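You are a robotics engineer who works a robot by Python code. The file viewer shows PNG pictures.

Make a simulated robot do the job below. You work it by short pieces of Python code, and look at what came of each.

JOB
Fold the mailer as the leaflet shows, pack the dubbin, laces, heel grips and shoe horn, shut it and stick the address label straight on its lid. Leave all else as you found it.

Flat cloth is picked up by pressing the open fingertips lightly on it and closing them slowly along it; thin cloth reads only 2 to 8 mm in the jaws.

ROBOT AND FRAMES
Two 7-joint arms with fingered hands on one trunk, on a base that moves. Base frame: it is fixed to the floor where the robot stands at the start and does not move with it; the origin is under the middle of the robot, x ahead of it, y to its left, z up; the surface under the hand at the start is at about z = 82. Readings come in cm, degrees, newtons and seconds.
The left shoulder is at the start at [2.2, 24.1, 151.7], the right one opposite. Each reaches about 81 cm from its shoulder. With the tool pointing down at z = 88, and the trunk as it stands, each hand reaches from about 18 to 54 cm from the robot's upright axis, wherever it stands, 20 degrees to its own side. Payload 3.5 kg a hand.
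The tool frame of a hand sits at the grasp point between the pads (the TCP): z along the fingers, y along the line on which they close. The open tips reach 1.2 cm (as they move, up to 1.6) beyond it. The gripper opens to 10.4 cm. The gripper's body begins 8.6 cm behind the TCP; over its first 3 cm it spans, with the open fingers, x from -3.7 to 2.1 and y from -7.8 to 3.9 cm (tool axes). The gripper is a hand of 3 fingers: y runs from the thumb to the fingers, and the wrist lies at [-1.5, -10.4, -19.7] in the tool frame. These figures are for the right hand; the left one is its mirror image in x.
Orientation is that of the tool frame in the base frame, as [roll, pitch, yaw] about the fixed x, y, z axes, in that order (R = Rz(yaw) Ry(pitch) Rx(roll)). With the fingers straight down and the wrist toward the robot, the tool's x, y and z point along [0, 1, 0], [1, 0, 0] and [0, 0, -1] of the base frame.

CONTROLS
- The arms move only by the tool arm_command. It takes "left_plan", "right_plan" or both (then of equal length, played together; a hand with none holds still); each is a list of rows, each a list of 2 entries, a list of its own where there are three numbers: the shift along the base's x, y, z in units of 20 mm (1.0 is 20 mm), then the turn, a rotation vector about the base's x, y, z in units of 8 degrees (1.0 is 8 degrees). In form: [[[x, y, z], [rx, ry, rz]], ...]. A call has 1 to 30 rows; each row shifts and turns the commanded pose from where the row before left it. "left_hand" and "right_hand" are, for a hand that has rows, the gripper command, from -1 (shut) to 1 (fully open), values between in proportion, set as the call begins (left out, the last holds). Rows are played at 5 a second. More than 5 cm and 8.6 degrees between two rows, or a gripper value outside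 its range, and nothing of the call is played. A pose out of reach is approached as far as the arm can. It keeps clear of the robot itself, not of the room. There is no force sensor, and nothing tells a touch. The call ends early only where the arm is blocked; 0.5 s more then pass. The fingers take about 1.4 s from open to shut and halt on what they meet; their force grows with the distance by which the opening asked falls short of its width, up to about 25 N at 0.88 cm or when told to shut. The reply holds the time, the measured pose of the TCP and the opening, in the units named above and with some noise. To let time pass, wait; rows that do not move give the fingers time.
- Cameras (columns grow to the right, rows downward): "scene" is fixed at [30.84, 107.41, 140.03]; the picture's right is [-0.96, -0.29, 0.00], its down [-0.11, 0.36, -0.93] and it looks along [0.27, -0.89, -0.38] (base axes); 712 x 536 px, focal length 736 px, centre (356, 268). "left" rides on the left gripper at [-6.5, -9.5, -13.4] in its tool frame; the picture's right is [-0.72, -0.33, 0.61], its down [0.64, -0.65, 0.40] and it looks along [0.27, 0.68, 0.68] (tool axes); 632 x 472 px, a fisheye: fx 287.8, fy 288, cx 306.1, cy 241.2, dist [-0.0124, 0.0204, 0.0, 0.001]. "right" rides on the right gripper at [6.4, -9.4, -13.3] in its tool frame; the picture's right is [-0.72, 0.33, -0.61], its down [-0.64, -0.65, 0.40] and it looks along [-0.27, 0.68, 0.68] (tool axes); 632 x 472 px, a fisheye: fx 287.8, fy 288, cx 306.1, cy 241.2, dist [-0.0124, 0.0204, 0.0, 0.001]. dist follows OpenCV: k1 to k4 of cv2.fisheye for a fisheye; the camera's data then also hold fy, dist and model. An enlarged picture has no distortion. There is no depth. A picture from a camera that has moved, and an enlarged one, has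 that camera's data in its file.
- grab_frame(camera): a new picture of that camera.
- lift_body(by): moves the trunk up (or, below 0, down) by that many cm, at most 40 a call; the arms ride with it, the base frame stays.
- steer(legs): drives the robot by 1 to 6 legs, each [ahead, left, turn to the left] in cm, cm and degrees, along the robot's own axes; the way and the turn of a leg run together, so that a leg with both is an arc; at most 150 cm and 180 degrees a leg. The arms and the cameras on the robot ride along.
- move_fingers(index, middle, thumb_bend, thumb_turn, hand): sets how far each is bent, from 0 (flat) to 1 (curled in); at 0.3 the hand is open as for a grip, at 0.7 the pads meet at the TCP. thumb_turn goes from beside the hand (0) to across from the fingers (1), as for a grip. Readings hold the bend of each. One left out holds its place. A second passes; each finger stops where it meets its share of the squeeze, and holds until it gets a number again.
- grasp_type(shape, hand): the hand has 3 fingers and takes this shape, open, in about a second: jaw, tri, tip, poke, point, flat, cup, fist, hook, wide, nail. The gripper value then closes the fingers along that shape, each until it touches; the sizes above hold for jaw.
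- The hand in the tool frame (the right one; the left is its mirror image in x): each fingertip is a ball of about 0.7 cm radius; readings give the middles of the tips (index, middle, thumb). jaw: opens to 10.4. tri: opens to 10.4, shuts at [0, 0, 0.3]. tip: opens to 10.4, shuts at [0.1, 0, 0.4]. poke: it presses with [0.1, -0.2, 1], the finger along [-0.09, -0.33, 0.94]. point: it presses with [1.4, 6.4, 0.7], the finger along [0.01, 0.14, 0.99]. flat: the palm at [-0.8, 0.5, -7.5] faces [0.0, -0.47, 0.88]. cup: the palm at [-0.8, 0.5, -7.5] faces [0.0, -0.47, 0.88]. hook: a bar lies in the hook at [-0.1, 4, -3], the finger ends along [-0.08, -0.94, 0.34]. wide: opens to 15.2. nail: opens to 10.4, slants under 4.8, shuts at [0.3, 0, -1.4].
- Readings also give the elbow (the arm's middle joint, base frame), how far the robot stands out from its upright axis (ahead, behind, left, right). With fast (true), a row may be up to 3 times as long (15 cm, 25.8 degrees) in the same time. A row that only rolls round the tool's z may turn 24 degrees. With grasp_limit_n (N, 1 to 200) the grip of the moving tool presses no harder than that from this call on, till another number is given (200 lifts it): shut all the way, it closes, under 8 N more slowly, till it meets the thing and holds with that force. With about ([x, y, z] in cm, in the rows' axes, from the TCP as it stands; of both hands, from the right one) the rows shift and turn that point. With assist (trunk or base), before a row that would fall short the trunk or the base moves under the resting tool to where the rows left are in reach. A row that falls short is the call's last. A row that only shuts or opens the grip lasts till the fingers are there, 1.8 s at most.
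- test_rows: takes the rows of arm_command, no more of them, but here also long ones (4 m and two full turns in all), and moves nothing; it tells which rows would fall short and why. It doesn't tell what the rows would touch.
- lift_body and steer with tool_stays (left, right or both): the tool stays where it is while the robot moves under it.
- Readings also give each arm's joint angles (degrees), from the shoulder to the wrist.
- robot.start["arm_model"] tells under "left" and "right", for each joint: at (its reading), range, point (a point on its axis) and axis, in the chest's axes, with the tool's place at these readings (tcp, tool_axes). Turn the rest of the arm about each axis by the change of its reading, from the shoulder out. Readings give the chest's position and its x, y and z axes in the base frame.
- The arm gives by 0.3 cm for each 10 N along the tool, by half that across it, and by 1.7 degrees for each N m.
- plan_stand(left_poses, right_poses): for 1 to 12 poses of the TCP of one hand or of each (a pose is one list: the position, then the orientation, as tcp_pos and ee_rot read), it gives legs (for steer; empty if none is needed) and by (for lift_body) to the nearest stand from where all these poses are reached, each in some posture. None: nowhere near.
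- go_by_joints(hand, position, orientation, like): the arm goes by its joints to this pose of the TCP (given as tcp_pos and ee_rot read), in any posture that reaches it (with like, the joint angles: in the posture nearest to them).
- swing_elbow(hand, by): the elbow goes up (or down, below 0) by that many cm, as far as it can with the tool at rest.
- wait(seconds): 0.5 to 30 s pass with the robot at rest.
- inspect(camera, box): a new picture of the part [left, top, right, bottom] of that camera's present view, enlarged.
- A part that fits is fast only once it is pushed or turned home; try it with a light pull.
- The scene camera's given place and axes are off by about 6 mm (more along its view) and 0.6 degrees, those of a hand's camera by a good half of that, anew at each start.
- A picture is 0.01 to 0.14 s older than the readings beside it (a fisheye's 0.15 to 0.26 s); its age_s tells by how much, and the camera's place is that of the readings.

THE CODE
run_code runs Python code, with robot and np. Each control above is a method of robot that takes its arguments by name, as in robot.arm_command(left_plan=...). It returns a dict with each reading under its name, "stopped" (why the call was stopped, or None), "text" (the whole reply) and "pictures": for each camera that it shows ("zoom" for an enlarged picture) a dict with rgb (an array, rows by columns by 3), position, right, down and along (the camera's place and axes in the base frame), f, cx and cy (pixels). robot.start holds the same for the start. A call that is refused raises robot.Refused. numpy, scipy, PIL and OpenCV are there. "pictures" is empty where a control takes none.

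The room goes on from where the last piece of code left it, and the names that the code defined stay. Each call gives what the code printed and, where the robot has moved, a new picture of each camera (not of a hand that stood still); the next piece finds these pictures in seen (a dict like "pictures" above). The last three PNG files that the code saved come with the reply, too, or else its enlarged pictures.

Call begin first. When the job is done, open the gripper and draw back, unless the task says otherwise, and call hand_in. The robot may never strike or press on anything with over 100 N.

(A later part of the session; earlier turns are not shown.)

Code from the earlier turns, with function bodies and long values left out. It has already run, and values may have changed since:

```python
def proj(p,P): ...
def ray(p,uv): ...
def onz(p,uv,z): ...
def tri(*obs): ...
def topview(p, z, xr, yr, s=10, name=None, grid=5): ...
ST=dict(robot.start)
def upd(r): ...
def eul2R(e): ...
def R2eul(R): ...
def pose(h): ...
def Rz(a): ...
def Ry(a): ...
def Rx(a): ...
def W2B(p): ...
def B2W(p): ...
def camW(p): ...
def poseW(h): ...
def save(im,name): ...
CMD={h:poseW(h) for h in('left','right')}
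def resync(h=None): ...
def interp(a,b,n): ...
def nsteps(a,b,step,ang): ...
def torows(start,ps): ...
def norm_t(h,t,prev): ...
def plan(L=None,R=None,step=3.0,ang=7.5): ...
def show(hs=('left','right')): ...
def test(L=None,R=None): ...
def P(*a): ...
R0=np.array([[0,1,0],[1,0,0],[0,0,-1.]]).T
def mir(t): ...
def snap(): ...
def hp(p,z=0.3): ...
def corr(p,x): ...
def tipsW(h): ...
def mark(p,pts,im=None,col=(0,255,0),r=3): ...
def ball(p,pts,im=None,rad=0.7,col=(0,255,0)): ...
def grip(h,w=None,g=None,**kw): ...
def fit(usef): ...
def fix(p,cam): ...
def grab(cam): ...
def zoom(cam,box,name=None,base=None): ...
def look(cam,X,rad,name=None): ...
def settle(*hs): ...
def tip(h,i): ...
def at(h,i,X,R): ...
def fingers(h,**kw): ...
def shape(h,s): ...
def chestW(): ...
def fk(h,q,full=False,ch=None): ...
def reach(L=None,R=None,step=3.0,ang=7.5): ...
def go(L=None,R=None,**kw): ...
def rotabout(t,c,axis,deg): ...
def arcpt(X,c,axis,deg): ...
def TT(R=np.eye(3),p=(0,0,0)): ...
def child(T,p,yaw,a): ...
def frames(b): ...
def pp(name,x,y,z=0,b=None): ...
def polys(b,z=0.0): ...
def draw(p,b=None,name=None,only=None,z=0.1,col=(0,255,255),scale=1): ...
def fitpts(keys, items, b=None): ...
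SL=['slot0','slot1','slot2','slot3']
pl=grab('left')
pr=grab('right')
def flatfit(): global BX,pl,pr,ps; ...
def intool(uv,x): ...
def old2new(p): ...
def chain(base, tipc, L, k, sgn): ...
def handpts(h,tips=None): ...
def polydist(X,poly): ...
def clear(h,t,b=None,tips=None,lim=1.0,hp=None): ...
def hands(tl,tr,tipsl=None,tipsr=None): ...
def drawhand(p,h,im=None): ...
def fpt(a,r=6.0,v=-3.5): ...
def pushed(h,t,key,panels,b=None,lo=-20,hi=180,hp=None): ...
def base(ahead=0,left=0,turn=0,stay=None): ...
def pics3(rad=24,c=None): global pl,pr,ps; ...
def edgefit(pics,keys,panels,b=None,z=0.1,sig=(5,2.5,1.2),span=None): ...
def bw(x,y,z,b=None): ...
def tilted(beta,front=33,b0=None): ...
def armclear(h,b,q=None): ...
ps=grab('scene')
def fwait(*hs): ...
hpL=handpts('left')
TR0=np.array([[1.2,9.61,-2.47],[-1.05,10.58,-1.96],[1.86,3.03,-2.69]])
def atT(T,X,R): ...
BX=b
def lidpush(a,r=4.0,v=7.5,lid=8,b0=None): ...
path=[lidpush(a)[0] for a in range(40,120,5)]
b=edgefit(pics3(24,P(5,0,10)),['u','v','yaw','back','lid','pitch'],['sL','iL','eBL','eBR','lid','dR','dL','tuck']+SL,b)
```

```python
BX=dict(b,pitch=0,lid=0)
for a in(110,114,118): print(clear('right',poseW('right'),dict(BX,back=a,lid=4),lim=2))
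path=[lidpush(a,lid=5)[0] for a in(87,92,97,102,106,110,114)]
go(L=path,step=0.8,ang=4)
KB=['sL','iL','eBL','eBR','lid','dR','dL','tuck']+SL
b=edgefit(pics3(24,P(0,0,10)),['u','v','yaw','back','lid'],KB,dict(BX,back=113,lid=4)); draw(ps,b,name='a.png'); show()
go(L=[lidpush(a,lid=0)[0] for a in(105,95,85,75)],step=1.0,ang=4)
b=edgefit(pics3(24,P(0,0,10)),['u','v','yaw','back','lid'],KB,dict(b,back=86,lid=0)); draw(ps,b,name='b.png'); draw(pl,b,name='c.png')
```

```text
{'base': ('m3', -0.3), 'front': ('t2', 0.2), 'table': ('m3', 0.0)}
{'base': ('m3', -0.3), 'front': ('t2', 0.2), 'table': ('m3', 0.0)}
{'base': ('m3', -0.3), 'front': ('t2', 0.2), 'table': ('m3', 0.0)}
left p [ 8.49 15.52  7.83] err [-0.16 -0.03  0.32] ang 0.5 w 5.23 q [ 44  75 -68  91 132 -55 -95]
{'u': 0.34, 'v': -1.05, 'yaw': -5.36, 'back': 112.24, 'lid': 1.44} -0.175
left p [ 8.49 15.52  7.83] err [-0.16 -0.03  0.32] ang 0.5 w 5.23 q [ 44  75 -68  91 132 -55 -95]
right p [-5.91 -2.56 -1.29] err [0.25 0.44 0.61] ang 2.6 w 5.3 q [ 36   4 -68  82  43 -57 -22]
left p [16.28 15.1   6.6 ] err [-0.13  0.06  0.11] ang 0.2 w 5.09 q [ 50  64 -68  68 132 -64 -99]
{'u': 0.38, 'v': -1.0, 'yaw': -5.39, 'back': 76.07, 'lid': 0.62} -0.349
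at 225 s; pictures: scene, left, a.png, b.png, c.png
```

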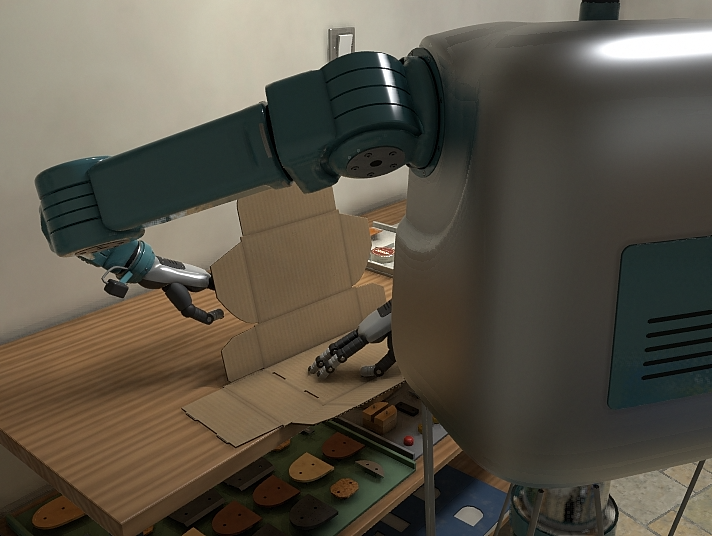

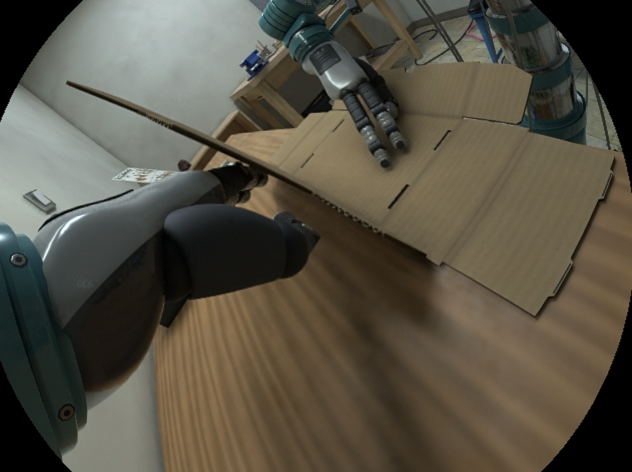

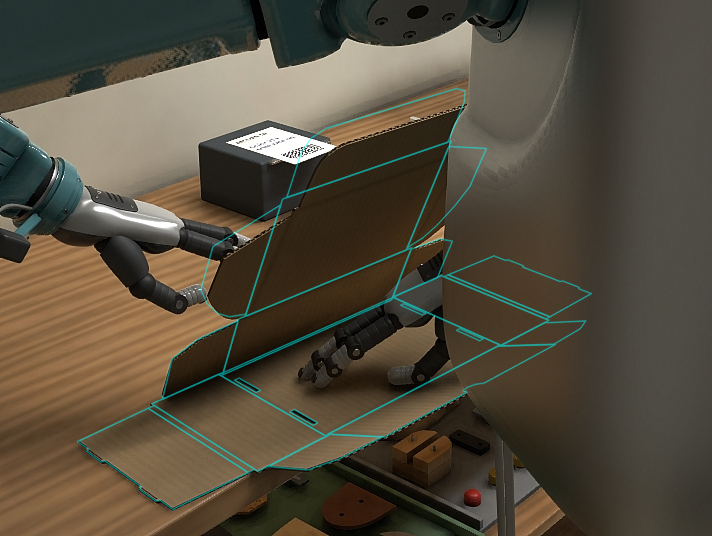

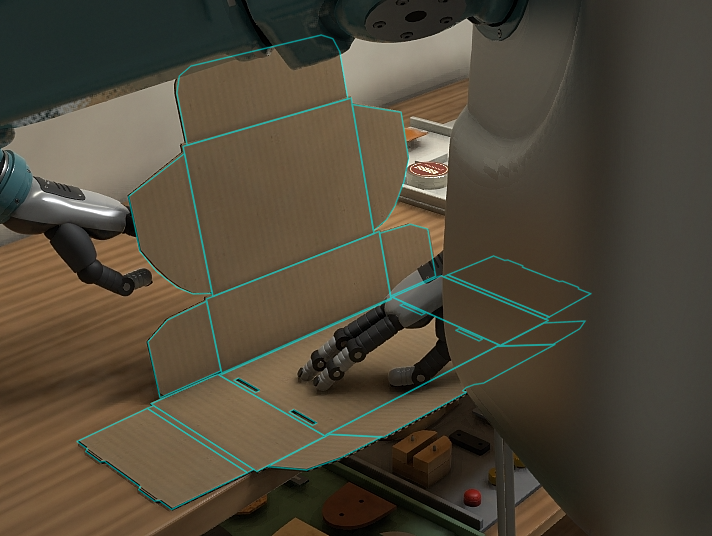

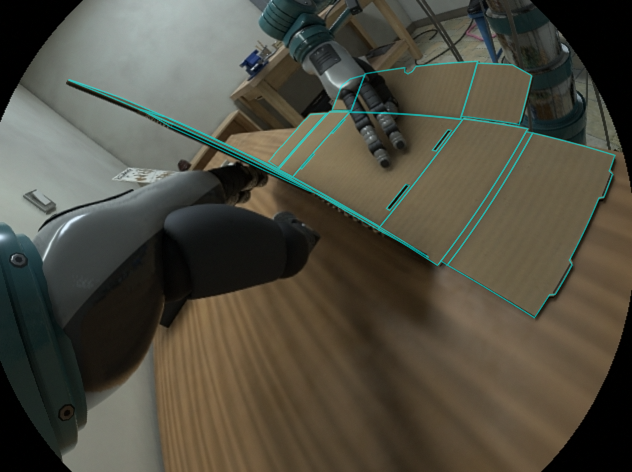

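```python
go(L=lidpush(62,lid=0)[0],step=1.0,ang=4)
b=edgefit(pics3(24,P(0,0,10)),['u','v','yaw','back','lid'],KB,dict(b,back=74,lid=0)); draw(ps,b,name='b.png')
BX=dict(b)
for a in(124,128,132): print(a,clear('right',poseW('right'),dict(BX,back=a,lid=2),lim=2))
def wallpush(a,r=6.8,v=7.0,b0=None):
    b=dict(b0 or BX,back=a,lid=0)
    R=Rz(-115)@Ry(-10)@R0; X=pp('back',r,v,-0.9,b); t=at('left',1,X,R)
    n=frames(b)['back'][:3,2]; d=min(((hpL[1]@R.T+t[0]-X)@-n-hpL[2])[[i for i,s in enumerate(hpL[0]) if s in('i3','m3')]])
    return (t[0]+n*(d+0.75),R),b
for a in(62,80,100,115,127):
    t,b=wallpush(a); print(a,t[0],clear('left',t,b,hp=hpL,lim=0.8),hands(t,poseW('right')))
print(reach(L=[wallpush(a)[0] for a in(62,80,100,115,127)]))
```

```text
left p [17.74 15.07  4.97] err [-0.22 -0.01  0.09] ang 0.3 w 5.05 q [ 49  62 -67  63 133 -61 -98]
{'u': 0.24, 'v': -1.06, 'yaw': -5.67, 'back': 72.73, 'lid': 0.68} -0.298
124 {'base': ('m3', -0.3), 'front': ('t2', 0.1), 'lid': ('wrist', 0.6), 'tuck': ('wrist', 0.1), 'dR': ('wrist', 0.8), 'table': ('m3', 0.0)}
128 {'base': ('m3', -0.3), 'front': ('t2', 0.1), 'lid': ('wrist', -0.9), 'tuck': ('wrist', -1.5), 'dR': ('wrist', -0.6), 'table': ('m3', 0.0)}
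132 {'base': ('m3', -0.3), 'front': ('t2', 0.1), 'lid': ('wrist', -2.3), 'tuck': ('wrist', -2.9), 'dR': ('wrist', -1.8), 'table': ('m3', 0.0)}
62 [17.07 14.27  1.15] {'back': ('i2', 0.1), 'lid': ('i2', -0.0), 'eBL': ('i2', 0.5), 'dL': ('i1', -0.2)} ('i3', 'm3', 9.8)
80 [15.05 14.47  2.75] {'back': ('i3', -0.0), 'lid': ('i3', 0.0), 'dL': ('i2', 0.1)} ('i3', 'm3', 8.9)
100 [12.56 14.72  3.61] {'back': ('i3', 0.0), 'lid': ('i3', -0.0), 'dL': ('i3', 0.5)} ('i3', 'm3', 7.7)
115 [10.49 14.93  3.58] {'back': ('i3', 0.2), 'lid': ('i3', -0.0), 'dL': ('i3', 0.7)} ('i3', 'm3', 6.6)
127 [ 8.84 15.09  3.09] {'back': ('i3', 0.4), 'lid': ('i3', 0.0), 'eBL': ('t3', 0.5), 'dL': ('i3', 0.7)} ('m3', 'm3', 5.4)
every row is in reach
left fingertips at the last pose, as now bent (base frame): [[70.1, 15.2, 89.2], [70.8, 12.8, 88.9], [74.4, 20.0, 88.4]]
at 226 s; pictures: scene, left, b.png
```

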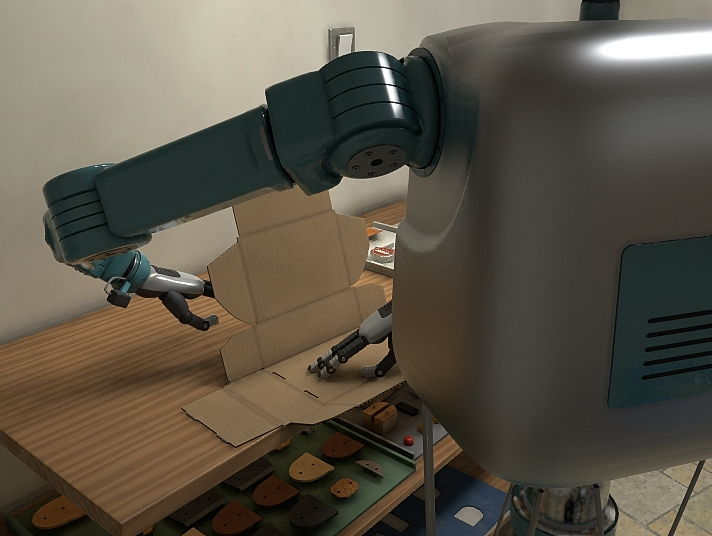

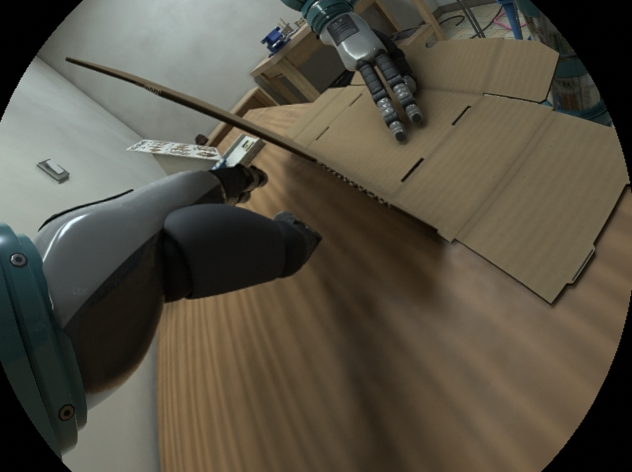

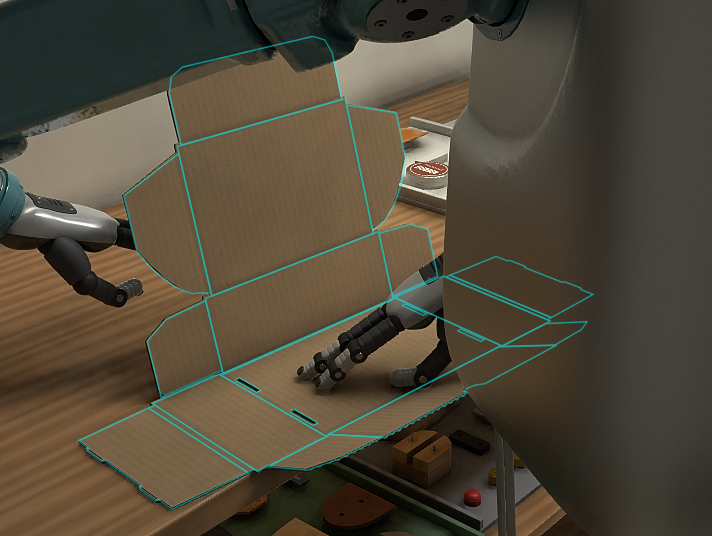

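```python
path=[wallpush(a,r)[0] for a,r in((68,9.5),(80,9.5),(90,9.5),(100,9),(108,8.3),(115,7.6),(121,7.2),(126,7.0),(130,7.0),(133,7.0))]
go(L=path,step=0.8,ang=4)
b=edgefit(pics3(24,P(0,0,10)),['u','v','yaw','back'],['sL','iL','eBL','back']+SL,dict(BX,back=130,lid=-5)); draw(ps,b,name='a.png'); draw(pl,b,name='c.png'); show()
go(L=[wallpush(a,7.5)[0] for a in(120,105,90,75,68)],step=1.0,ang=4)
upd(robot.wait(seconds=2))
b=edgefit(pics3(24,P(0,0,10)),['u','v','yaw','back','lid'],KB,dict(b,back=87,lid=0)); draw(ps,b,name='b.png')
```

```text
left p [ 7.81 14.98  3.35] err [-0.12 -0.2   0.51] ang 1.1 w 5.04 q [  41   70  -70   85  133  -52 -101]
{'u': 0.26, 'v': -1.02, 'yaw': -5.44, 'back': 130.02} -0.186
left p [ 7.81 14.98  3.35] err [-0.12 -0.2   0.51] ang 1.1 w 5.04 q [  41   70  -70   85  133  -52 -101]
right p [-5.75 -2.74 -1.46] err [0.41 0.26 0.44] ang 2.1 w 5.13 q [ 36   4 -68  82  43 -57 -22]
left p [16.5  14.26  2.65] err [-0.23 -0.05  0.24] ang 0.1 w 5.15 q [  50   55  -67   54  130  -69 -107]
{'u': 0.34, 'v': -1.05, 'yaw': -5.47, 'back': 88.0, 'lid': 0.48} -0.306
at 236 s; pictures: scene, left, a.png, c.png, b.png
```

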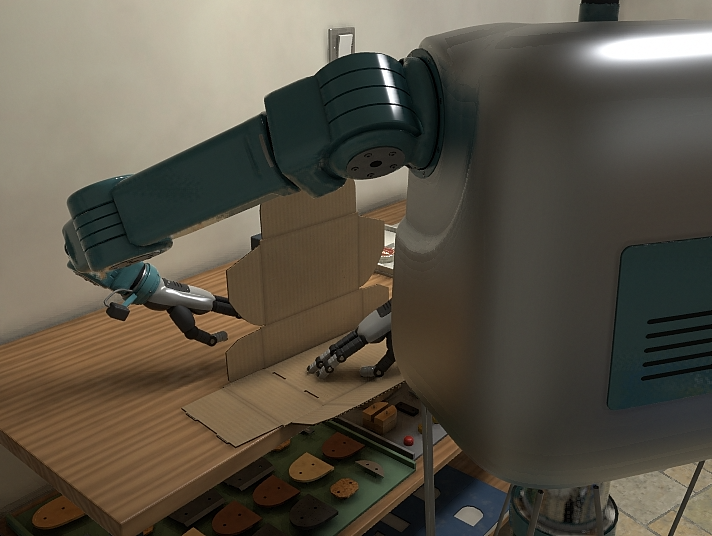

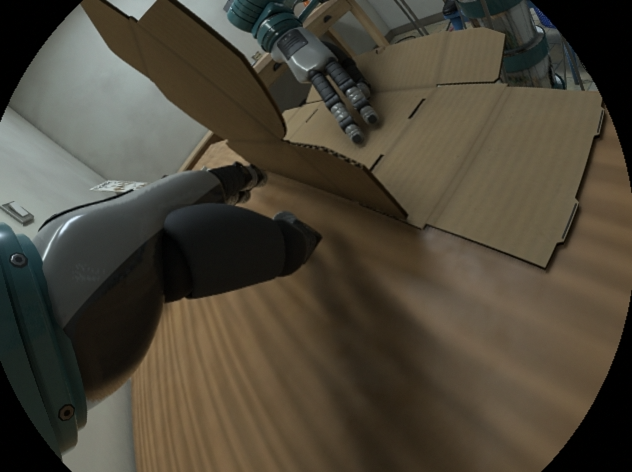

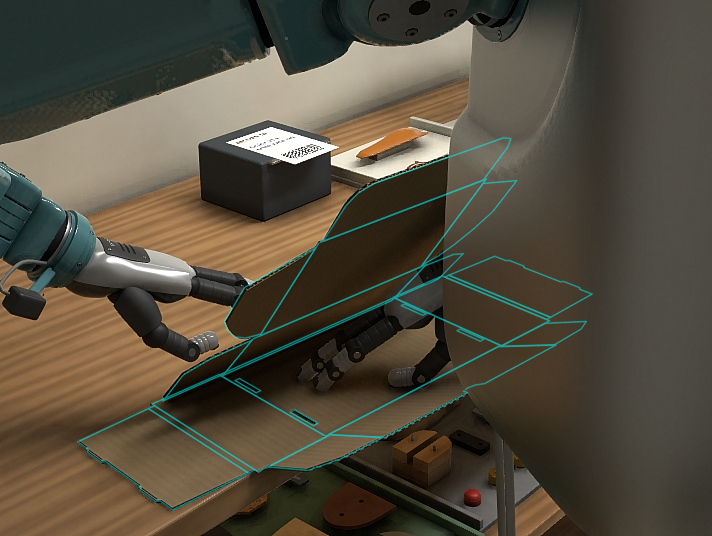

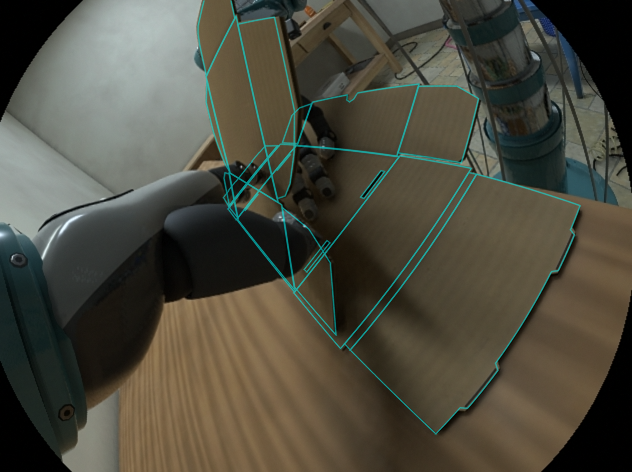

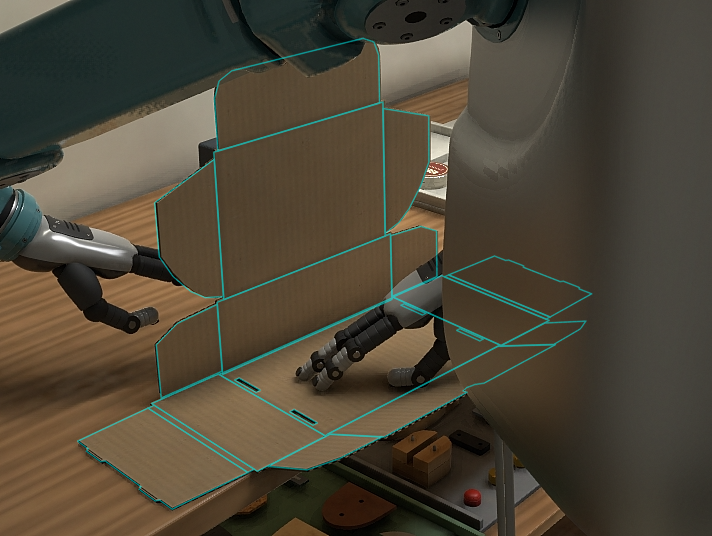

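```python
BX=dict(b)
go(L=[CMD['left'][0]+P(1,14,4),(P(4,36,12),Rz(-85)@R0)])
go(R=[CMD['right'][0]+P(0,0,2.5),CMD['right'][0]+P(-3,-6,7),P(-14,-28,10)],step=2)
base(0,-7,0,'both'); base(0,0,22,'both'); show(); fwait('left','right')
b=edgefit(pics3(24,P(0,0,8)),['u','v','yaw','back','front'],KB+['front','eFL'],BX); draw(ps,b,name='a.png'); BX=b
```

```text
left p [ 3.88 35.96 12.04] err [-0.12 -0.04  0.04] ang 0.2 w 5.08 q [  41  113  -88  108  159  -36 -112]
right p [-13.97 -28.    10.03] err [0.03 0.   0.03] ang 0.3 w 5.08 q [ 42  41 -49 104  75 -71 -38]
robot [-44.7    1.11] -32.8
robot [-44.46   0.88] -10.799999999999997
left p [ 3.91 35.98 11.96] err [0. 0. 0.] ang 0.0 w 5.07 q [ 53  75 -65  79 122 -66 -85]
right p [-14.02 -27.88  10.07] err [0. 0. 0.] ang 0.0 w 5.12 q [ 23  63 -40 124  68 -56 -16]
left [[-1.17, 9.6, -2.38], [1.08, 10.62, -1.87], [-1.82, 3.08, -2.68]] [0.0, 0.0, 1.0, 0.61]
right [[1.16, 9.61, -2.49], [-1.06, 10.59, -1.86], [1.82, 3.06, -2.75]] [0.0, 0.0, 1.0, 0.62]
{'u': -0.04, 'v': -1.43, 'yaw': -5.24, 'back': 87.55, 'front': 22.35} -0.425
at 249 s; pictures: scene, right, left, a.png
```

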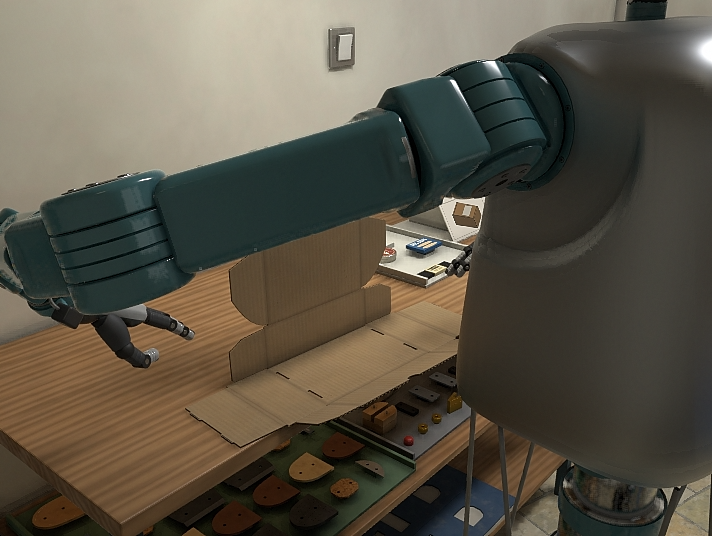

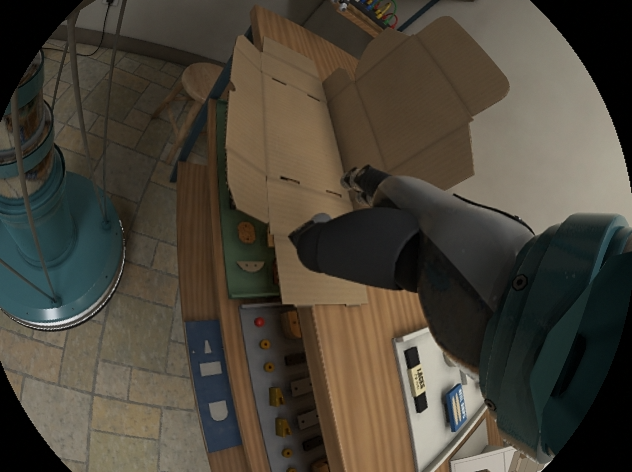

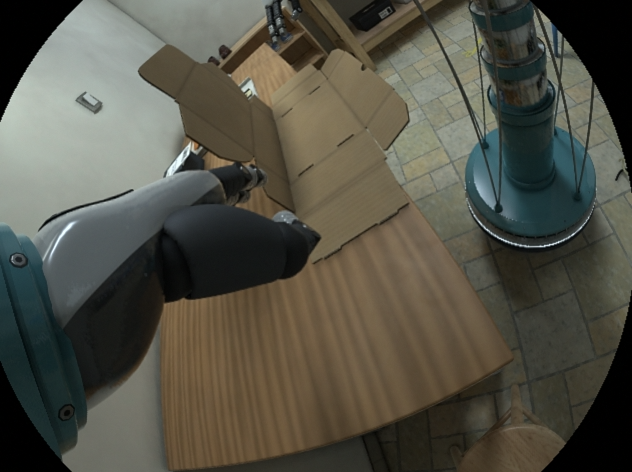

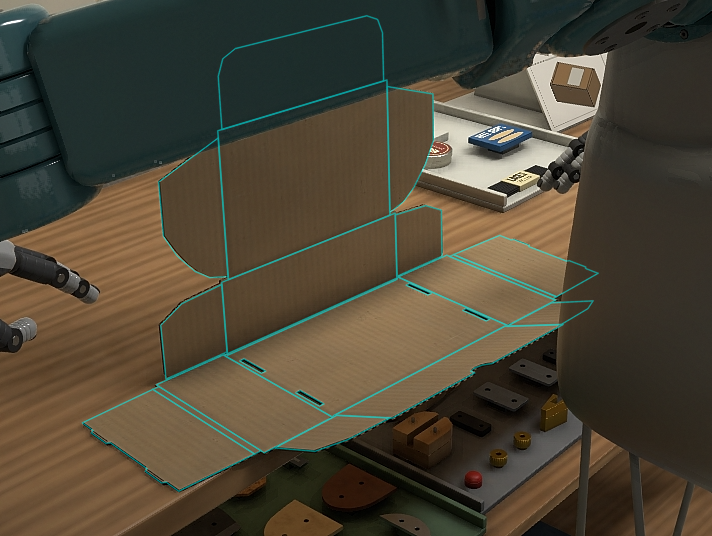

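```python
TL0=TR0*np.array([-1,1,1]); hpL=handpts('left',TL0); hpR=handpts('right',TR0)
def Rb(R,b=None): return Rz((b or BX)['yaw'])@R
tl=atT(TL0[1],bw(-0.5,-3.5,-0.3),Rb(Rz(-86)@Ry(3)@R0))
def frontpush(a,r=6.0,v=-1.5):
    b=dict(BX,front=a); R=Rb(Rz(45)@Ry(-3)@R0); return atT(TR0[1],pp('front',r,-v,-0.9,b),R),b
for a in(22,60,100): print(a,clear('left',tl,dict(BX,front=a),hp=hpL,lim=1.5),clear('right',*frontpush(a),hp=hpR),hands(tl,frontpush(a)[0]))
up=lambda t,d:(t[0]+np.asarray(d,float),t[1])
t0=frontpush(5,v=-3)[0]
pathR=[up(t0,(-4,-8,6)),up(t0,(-3,-2,0)),t0]+[frontpush(a,v=-2.5)[0] for a in range(15,105,8)]
print(reach(R=pathR)); print(reach(L=[up(tl,(0,20,6)),up(tl,(0,0,3)),tl]))
go(L=[up(tl,(0,20,6)),up(tl,(0,0,2.5))]); settle('left'); go(L=tl,step=0.7); print(tipsW('left'))
go(R=pathR[:3]); go(R=pathR[3:],step=0.8)
KF=['sL','iL','front','eFL','eFR','lid','dL','eBL']+SL
b=edgefit(pics3(24,P(0,0,8)),['u','v','yaw','front'],KF,dict(BX,front=100)); draw(ps,b,name='a.png'); draw(pl,b,name='b.png')
```

```text
22 {'base': ('i3', -0.8), 'table': ('m3', -0.7)} {'front': ('m3', -0.5)} ('i2', 'm3', 8.7)
60 {'base': ('i3', -0.8), 'table': ('m3', -0.7)} {'front': ('m3', 0.1)} ('i1', 'm3', 6.6)
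100 {'base': ('i3', -0.8), 'front': ('t1', 0.7), 'eFL': ('t1', 1.3), 'table': ('m3', -0.7)} {'front': ('m3', 0.1)} ('i1', 'm3', 3.4)
every row is in reach
right fingertips at the last pose, as now bent (base frame): [[54.5, 11.3, 88.7], [56.2, 9.4, 88.1], [48.1, 9.9, 88.5]]
every row is in reach
left fingertips at the last pose, as now bent (base frame): [[59.4, 7.5, 82.3], [61.1, 5.7, 81.7], [61.5, 13.6, 82.9]]
left p [-1.81  5.77  0.88] err [-0.13 -0.05  0.08] ang 0.3 w 5.06 q [ 53  42 -80  93  80 -45 -38]
left p [-1.7   5.78  0.77] err [-0.03 -0.04 -0.03] ang 0.3 w 5.05 q [ 53  42 -80  92  80 -46 -40]
left p [-1.35  5.4  -1.23] err [ 0.33 -0.42  0.47] ang 1.9 w 5.08 q [ 51  40 -79  88  83 -43 -45]
[[-2.78 -4.23  1.1 ]
 [-0.64 -5.51  0.6 ]
 [-3.27  2.31  1.37]]
right p [-22.15  -9.    -2.78] err [ 0.05  0.09 -0.08] ang 0.3 w 5.11 q [ -4  33 -52 122   7 -50   9]
right p [-15.68  -9.26   3.71] err [-0.02 -0.07 -0.01] ang 0.7 w 5.09 q [  9  29 -49 125  18 -64   6]
{'u': 0.26, 'v': -1.71, 'yaw': -6.59, 'front': 99.19} -0.131
at 262 s; pictures: scene, right, left, a.png, b.png
```

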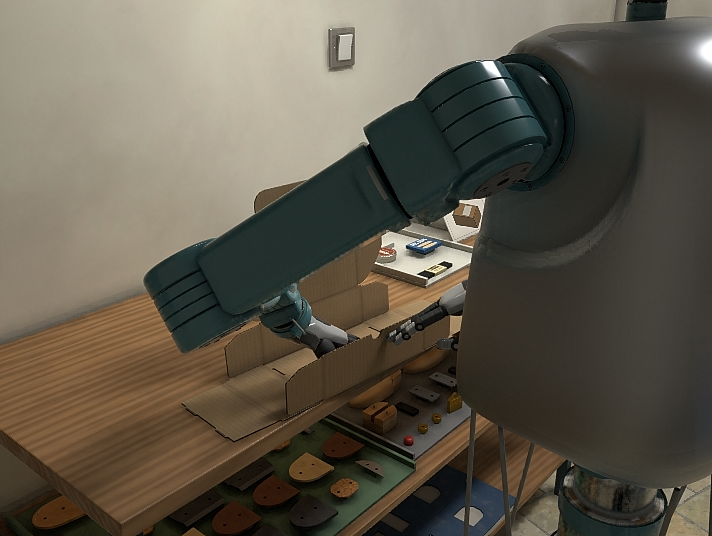

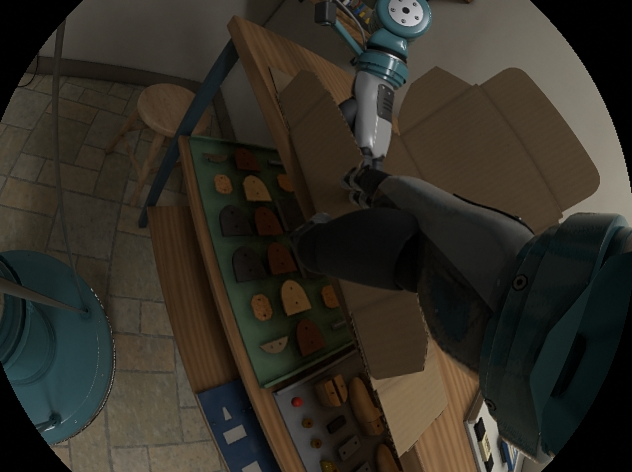

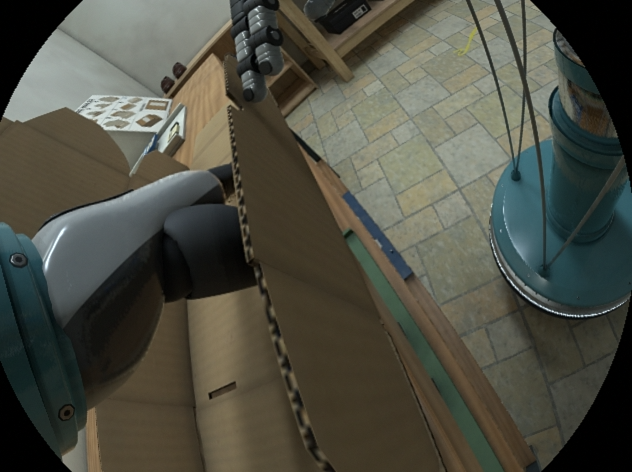

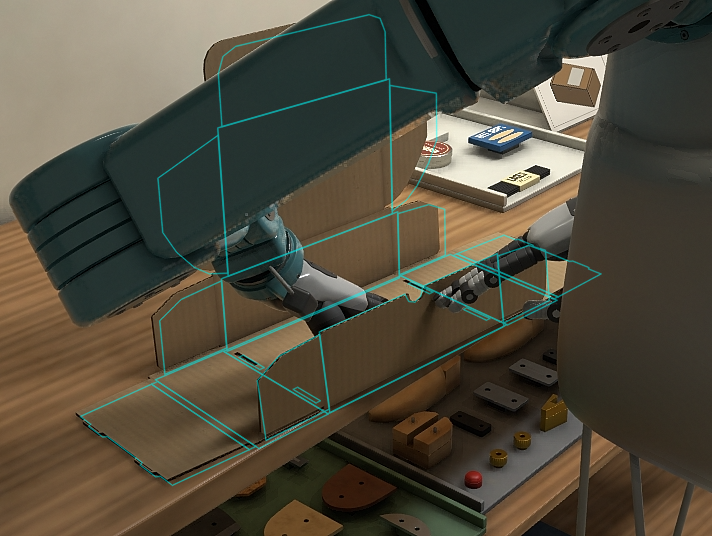

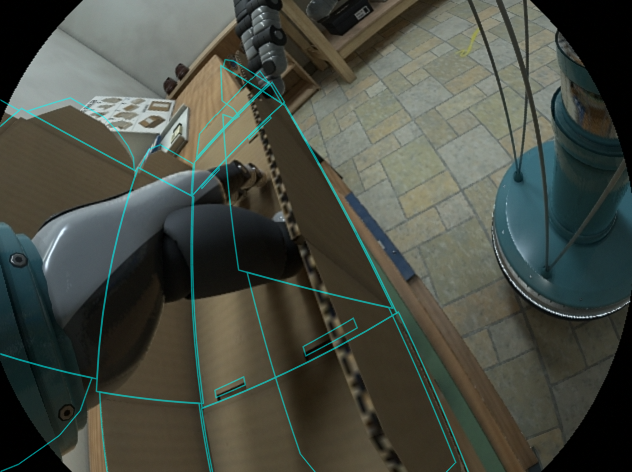

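```python
def pics3(rad=24,c=None,wait=0.6):
    global pl,pr,ps
    if wait: upd(robot.wait(seconds=wait))
    pl=grab('left');pr=grab('right');ps=look('scene',P(BX['u'],BX['v'],6) if c is None else c,rad); return [pl,pr,ps]
go(R=[frontpush(a,v=-2.5)[0] for a in(90,70,50)],step=1.2)
b=edgefit(pics3(),['u','v','yaw','front'],['sL','iL','front','eFL','eFR','eBR','eBL']+SL,dict(BX,front=62,u=0.6,v=-2,yaw=-8),sig=(8,5,2.5,1.2)); draw(ps,b,name='a.png'); draw(pl,b,name='b.png'); draw(pr,b,name='c.png')
```

```text
right p [-20.52  -8.87   1.68] err [ 0.13 -0.14 -0.01] ang 0.3 w 5.1 q [  0  32 -50 128  10 -60   9]
{'u': 1.01, 'v': -1.73, 'yaw': -3.22, 'front': 55.41} -0.269
at 265 s; pictures: scene, right, left, a.png, b.png, c.png
```

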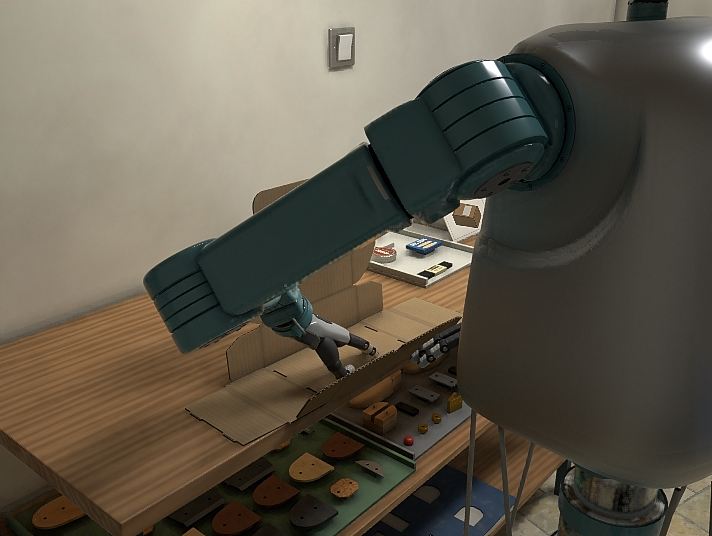

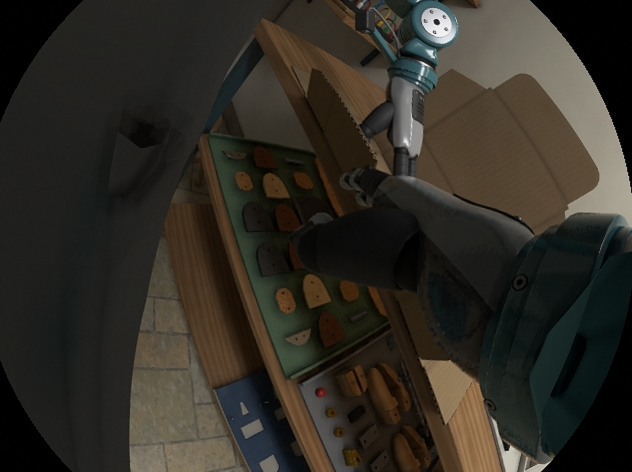

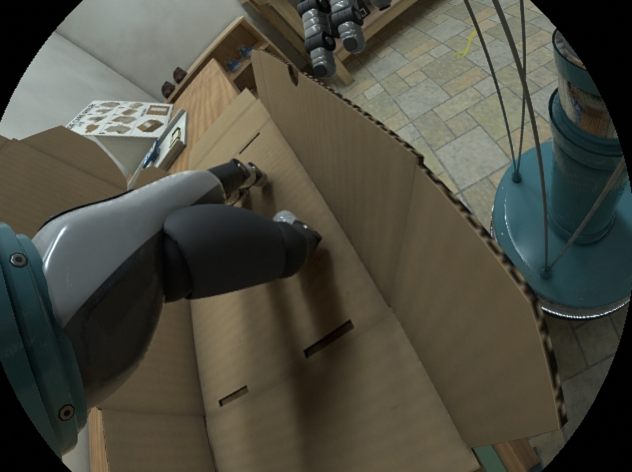

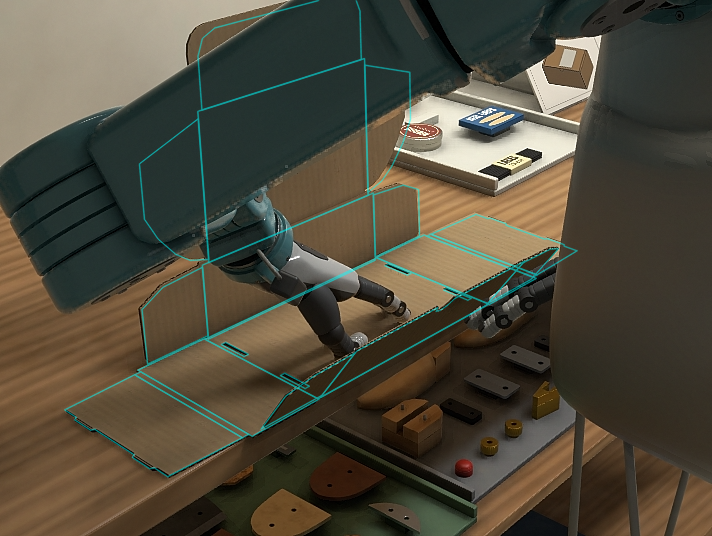

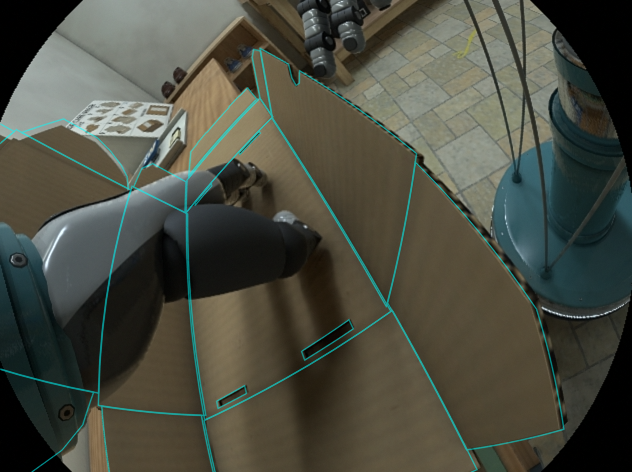

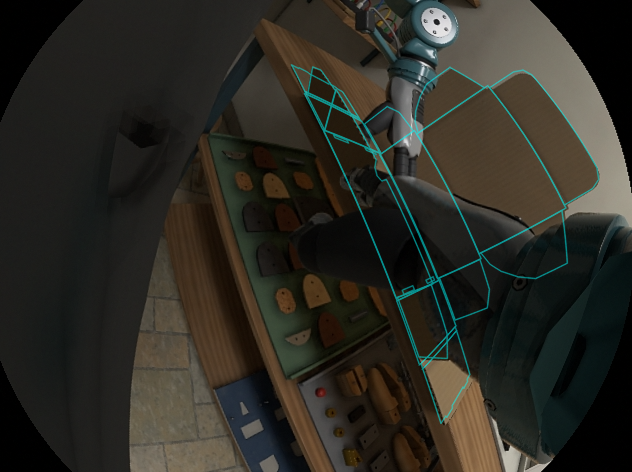

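```python
BX=dict(b)
go(R=frontpush(45,r=7.5,v=-2.5)[0],quiet=True)
go(L=up(CMD['left'],(0,0,2.2)),step=1,quiet=True)
base(-2.5,0,0,'both')
b=edgefit(pics3(),['u','v','yaw','front'],['sL','iL','front','eFL','eFR','eBR','eBL']+SL,BX); BX=dict(b)
tl=atT(TL0[1],bw(4.2,-3.0,-0.5),Rb(Rz(-86)@Ry(0)@R0))
for a in(100,125,135): print(a,clear('left',tl,dict(BX,front=a),hp=hpL,lim=1.5),clear('right',*frontpush(a),hp=hpR),hands(tl,frontpush(a)[0]))
print(reach(L=[up(tl,(0,0,2.2)),tl]))
```

```text
robot [-46.96   1.38] -10.699999999999996
{'u': 1.0, 'v': -1.29, 'yaw': -3.04, 'front': 55.61} -0.291
100 {'base': ('m3', -0.9), 'dL': ('wrist', 0.1), 'table': ('m3', -0.7)} {'front': ('m3', 0.0)} ('i1', 'm3', 7.7)
125 {'base': ('m3', -0.9), 'dL': ('wrist', 0.1), 'table': ('m3', -0.7)} {'front': ('m3', 0.0)} ('i1', 'm3', 5.2)
135 {'base': ('m3', -0.9), 'dL': ('wrist', 0.1), 'table': ('m3', -0.7)} {'front': ('m3', 0.0)} ('i1', 'm3', 4.2)
every row is in reach
left fingertips at the last pose, as now bent (base frame): [[64.9, 5.6, 82.1], [66.6, 3.6, 81.8], [66.8, 11.9, 82.3]]
at 269 s; pictures: scene, right, left, 533_zoom.png
```

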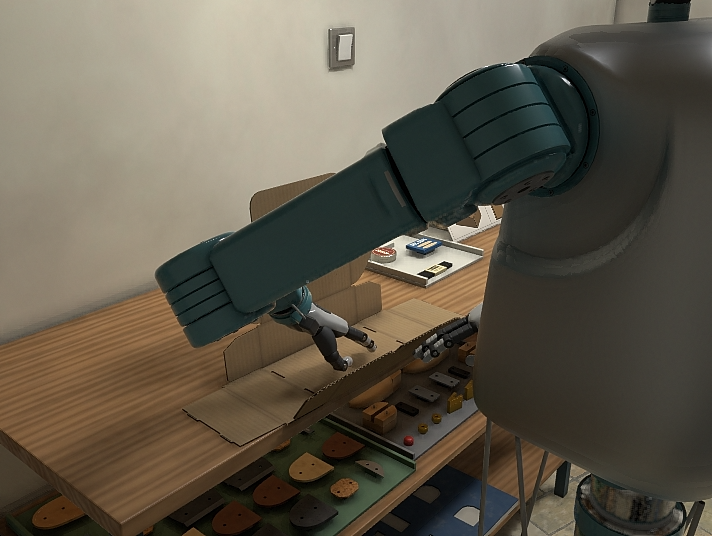

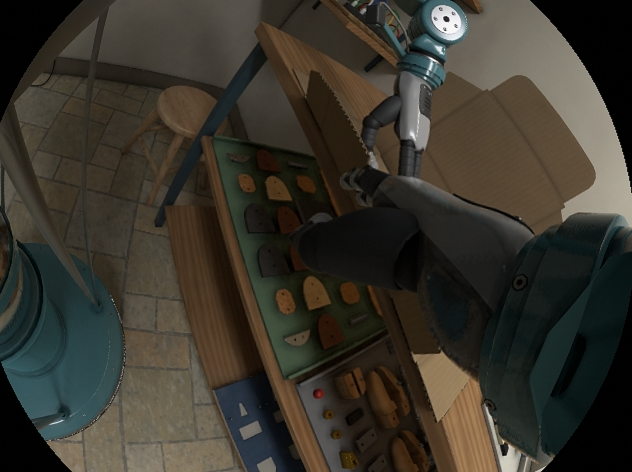

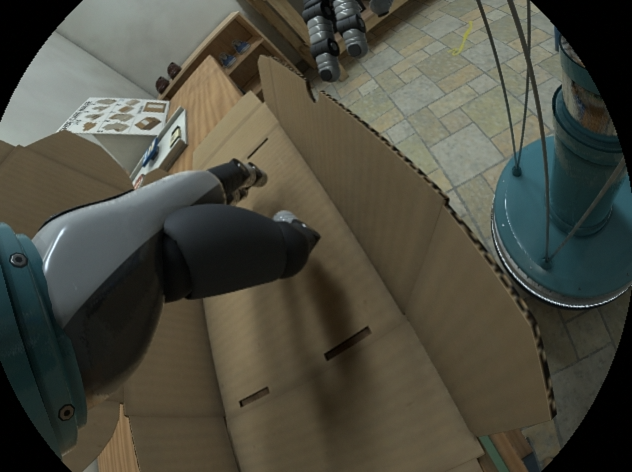

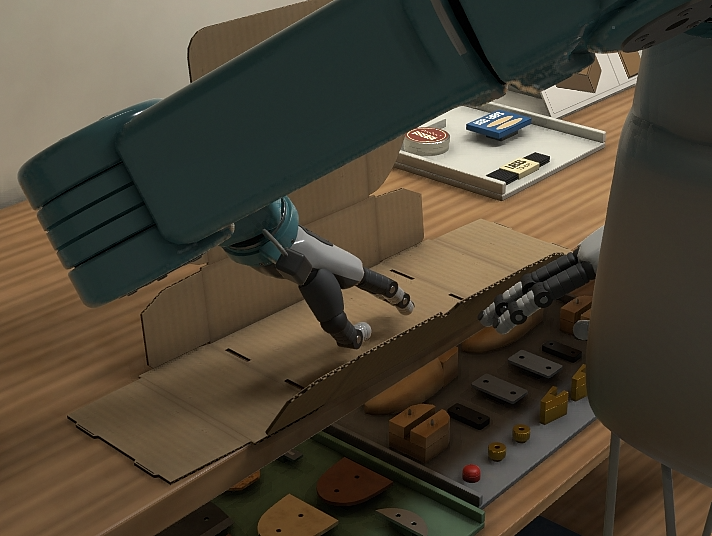

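```python
tl=atT(TL0[1],bw(3.4,-4.5,-0.5),Rb(Rz(-84)@Ry(-1)@R0))
print(clear('left',tl,dict(BX,front=135),hp=hpL,lim=1.5))
go(L=up(tl,(0,0,2.2))); go(L=tl,step=0.7); print(tipsW('left'))
b=edgefit(pics3(),['u','v','yaw'],['sL','iL','front','eFL','eFR','eBR','eBL']+SL,BX); BX=dict(b)
go(R=[frontpush(a,r=6.2,v=-2.5)[0] for a in(50,60,70,80,90,100,108,116,122)],step=1.0)
b=edgefit(pics3(),['u','v','yaw','front'],['sL','iL','front','eFL','eFR','eBR','eBL']+SL,dict(BX,front=118)); draw(ps,b,name='a.png'); draw(pl,b,name='b.png'); show()
```

```text
{'base': ('t2', -1.0), 'front': ('t1', 0.2), 'dL': ('wrist', 1.5), 'table': ('m3', -0.7)}
left p [ 2.58  4.67 -0.45] err [ 0.02  0.16 -0.01] ang 0.4 w 5.04 q [ 53  33 -74  73  91 -46 -53]
left p [ 2.78  4.35 -2.01] err [ 0.22 -0.17  0.63] ang 1.5 w 4.86 q [ 51  31 -72  69  93 -44 -59]
[[ 2.09 -5.16  0.68]
 [ 4.44 -6.61  1.14]
 [ 1.22  1.13  1.18]]
{'u': 1.11, 'v': -1.36, 'yaw': -3.08} -0.29
right p [-12.16  -9.76   3.63] err [-0.01  0.05  0.23] ang 0.6 w 5.08 q [ 18  28 -48 115  29 -62   1]
{'u': 1.11, 'v': -1.51, 'yaw': -3.35, 'front': 115.7} -0.193
left p [ 2.63  4.43 -1.99] err [ 0.06 -0.08  0.65] ang 2.1 w 4.84 q [ 50  32 -72  69  93 -44 -59]
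right p [-12.06  -9.93   3.99] err [ 0.09 -0.12  0.59] ang 1.4 w 5.08 q [ 18  28 -47 115  28 -61   1]
at 276 s; pictures: scene, right, left, a.png, b.png
```

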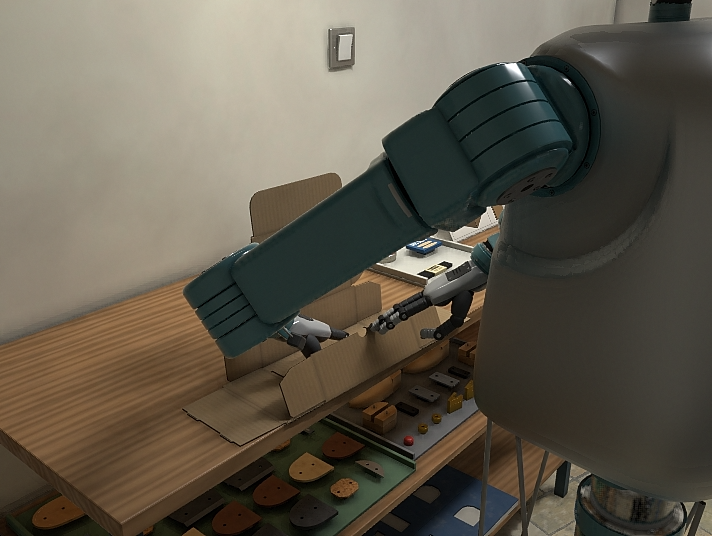

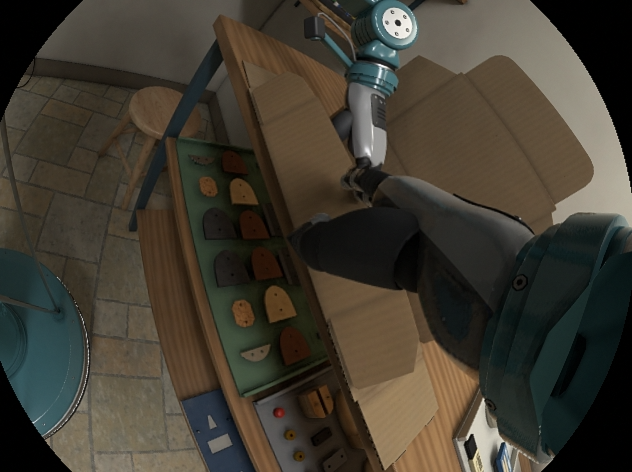

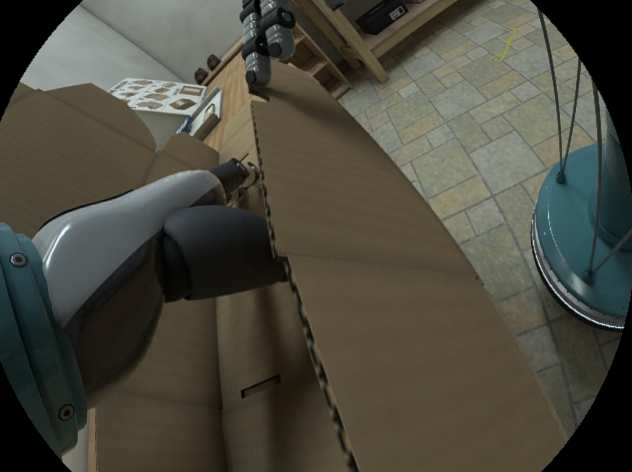

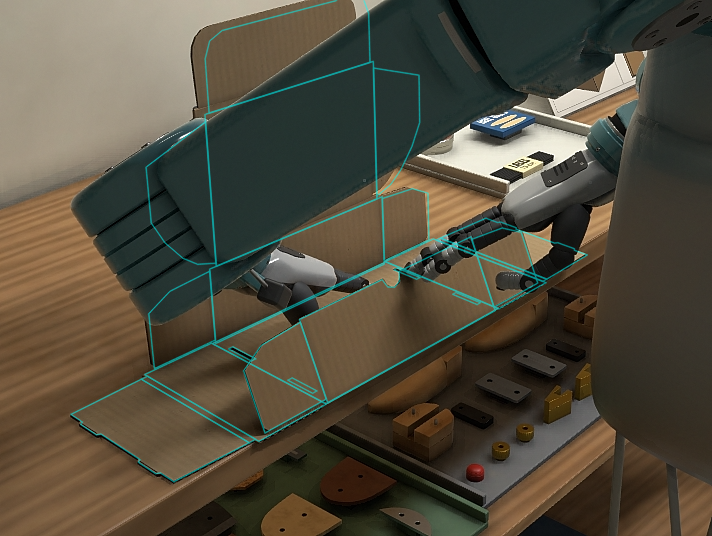

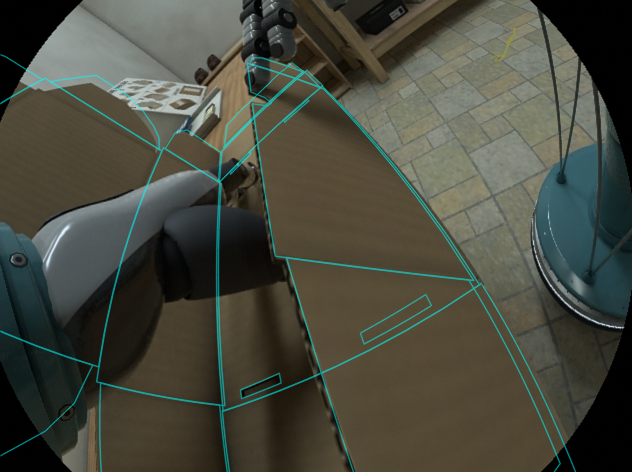

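```python
BX=dict(b)
go(R=[frontpush(a,r=r,v=-2.5)[0] for a,r in((127,5.9),(132,5.7),(138,5.6))],step=0.6)
b=edgefit(pics3(),['u','v','yaw','front'],['sL','iL','front','eFL','eFR','eBR','eBL']+SL,dict(BX,front=130)); draw(ps,b,name='a.png'); show()
go(R=[frontpush(a,r=6,v=-2.5)[0] for a in(120,100,85,72)],step=1.2)
b=edgefit(pics3(wait=1.5),['u','v','yaw','front'],['sL','iL','front','eFL','eFR','eBR','eBL']+SL,dict(b,front=87)); draw(ps,b,name='b.png'); draw(pl,b,name='c.png')
```

```text
right p [-11.18  -9.93   2.34] err [-0.03  0.04  0.26] ang 1.2 w 5.1 q [ 18  27 -48 112  28 -58   0]
{'u': 1.19, 'v': -1.38, 'yaw': -3.34, 'front': 125.89} -0.183
left p [ 2.65  4.37 -1.93] err [ 0.09 -0.14  0.71] ang 1.9 w 4.92 q [ 51  31 -72  69  93 -44 -59]
right p [-11.4   -9.93   2.26] err [-0.24  0.03  0.18] ang 0.8 w 5.1 q [ 19  27 -48 111  29 -59  -1]
right p [-17.48  -9.7    3.21] err [-0.06 -0.1   0.11] ang 0.3 w 5.04 q [ 10  31 -49 124  22 -62   5]
{'u': 1.23, 'v': -1.41, 'yaw': -2.97, 'front': 90.08} -0.26
at 282 s; pictures: scene, right, left, a.png, b.png, c.png
```

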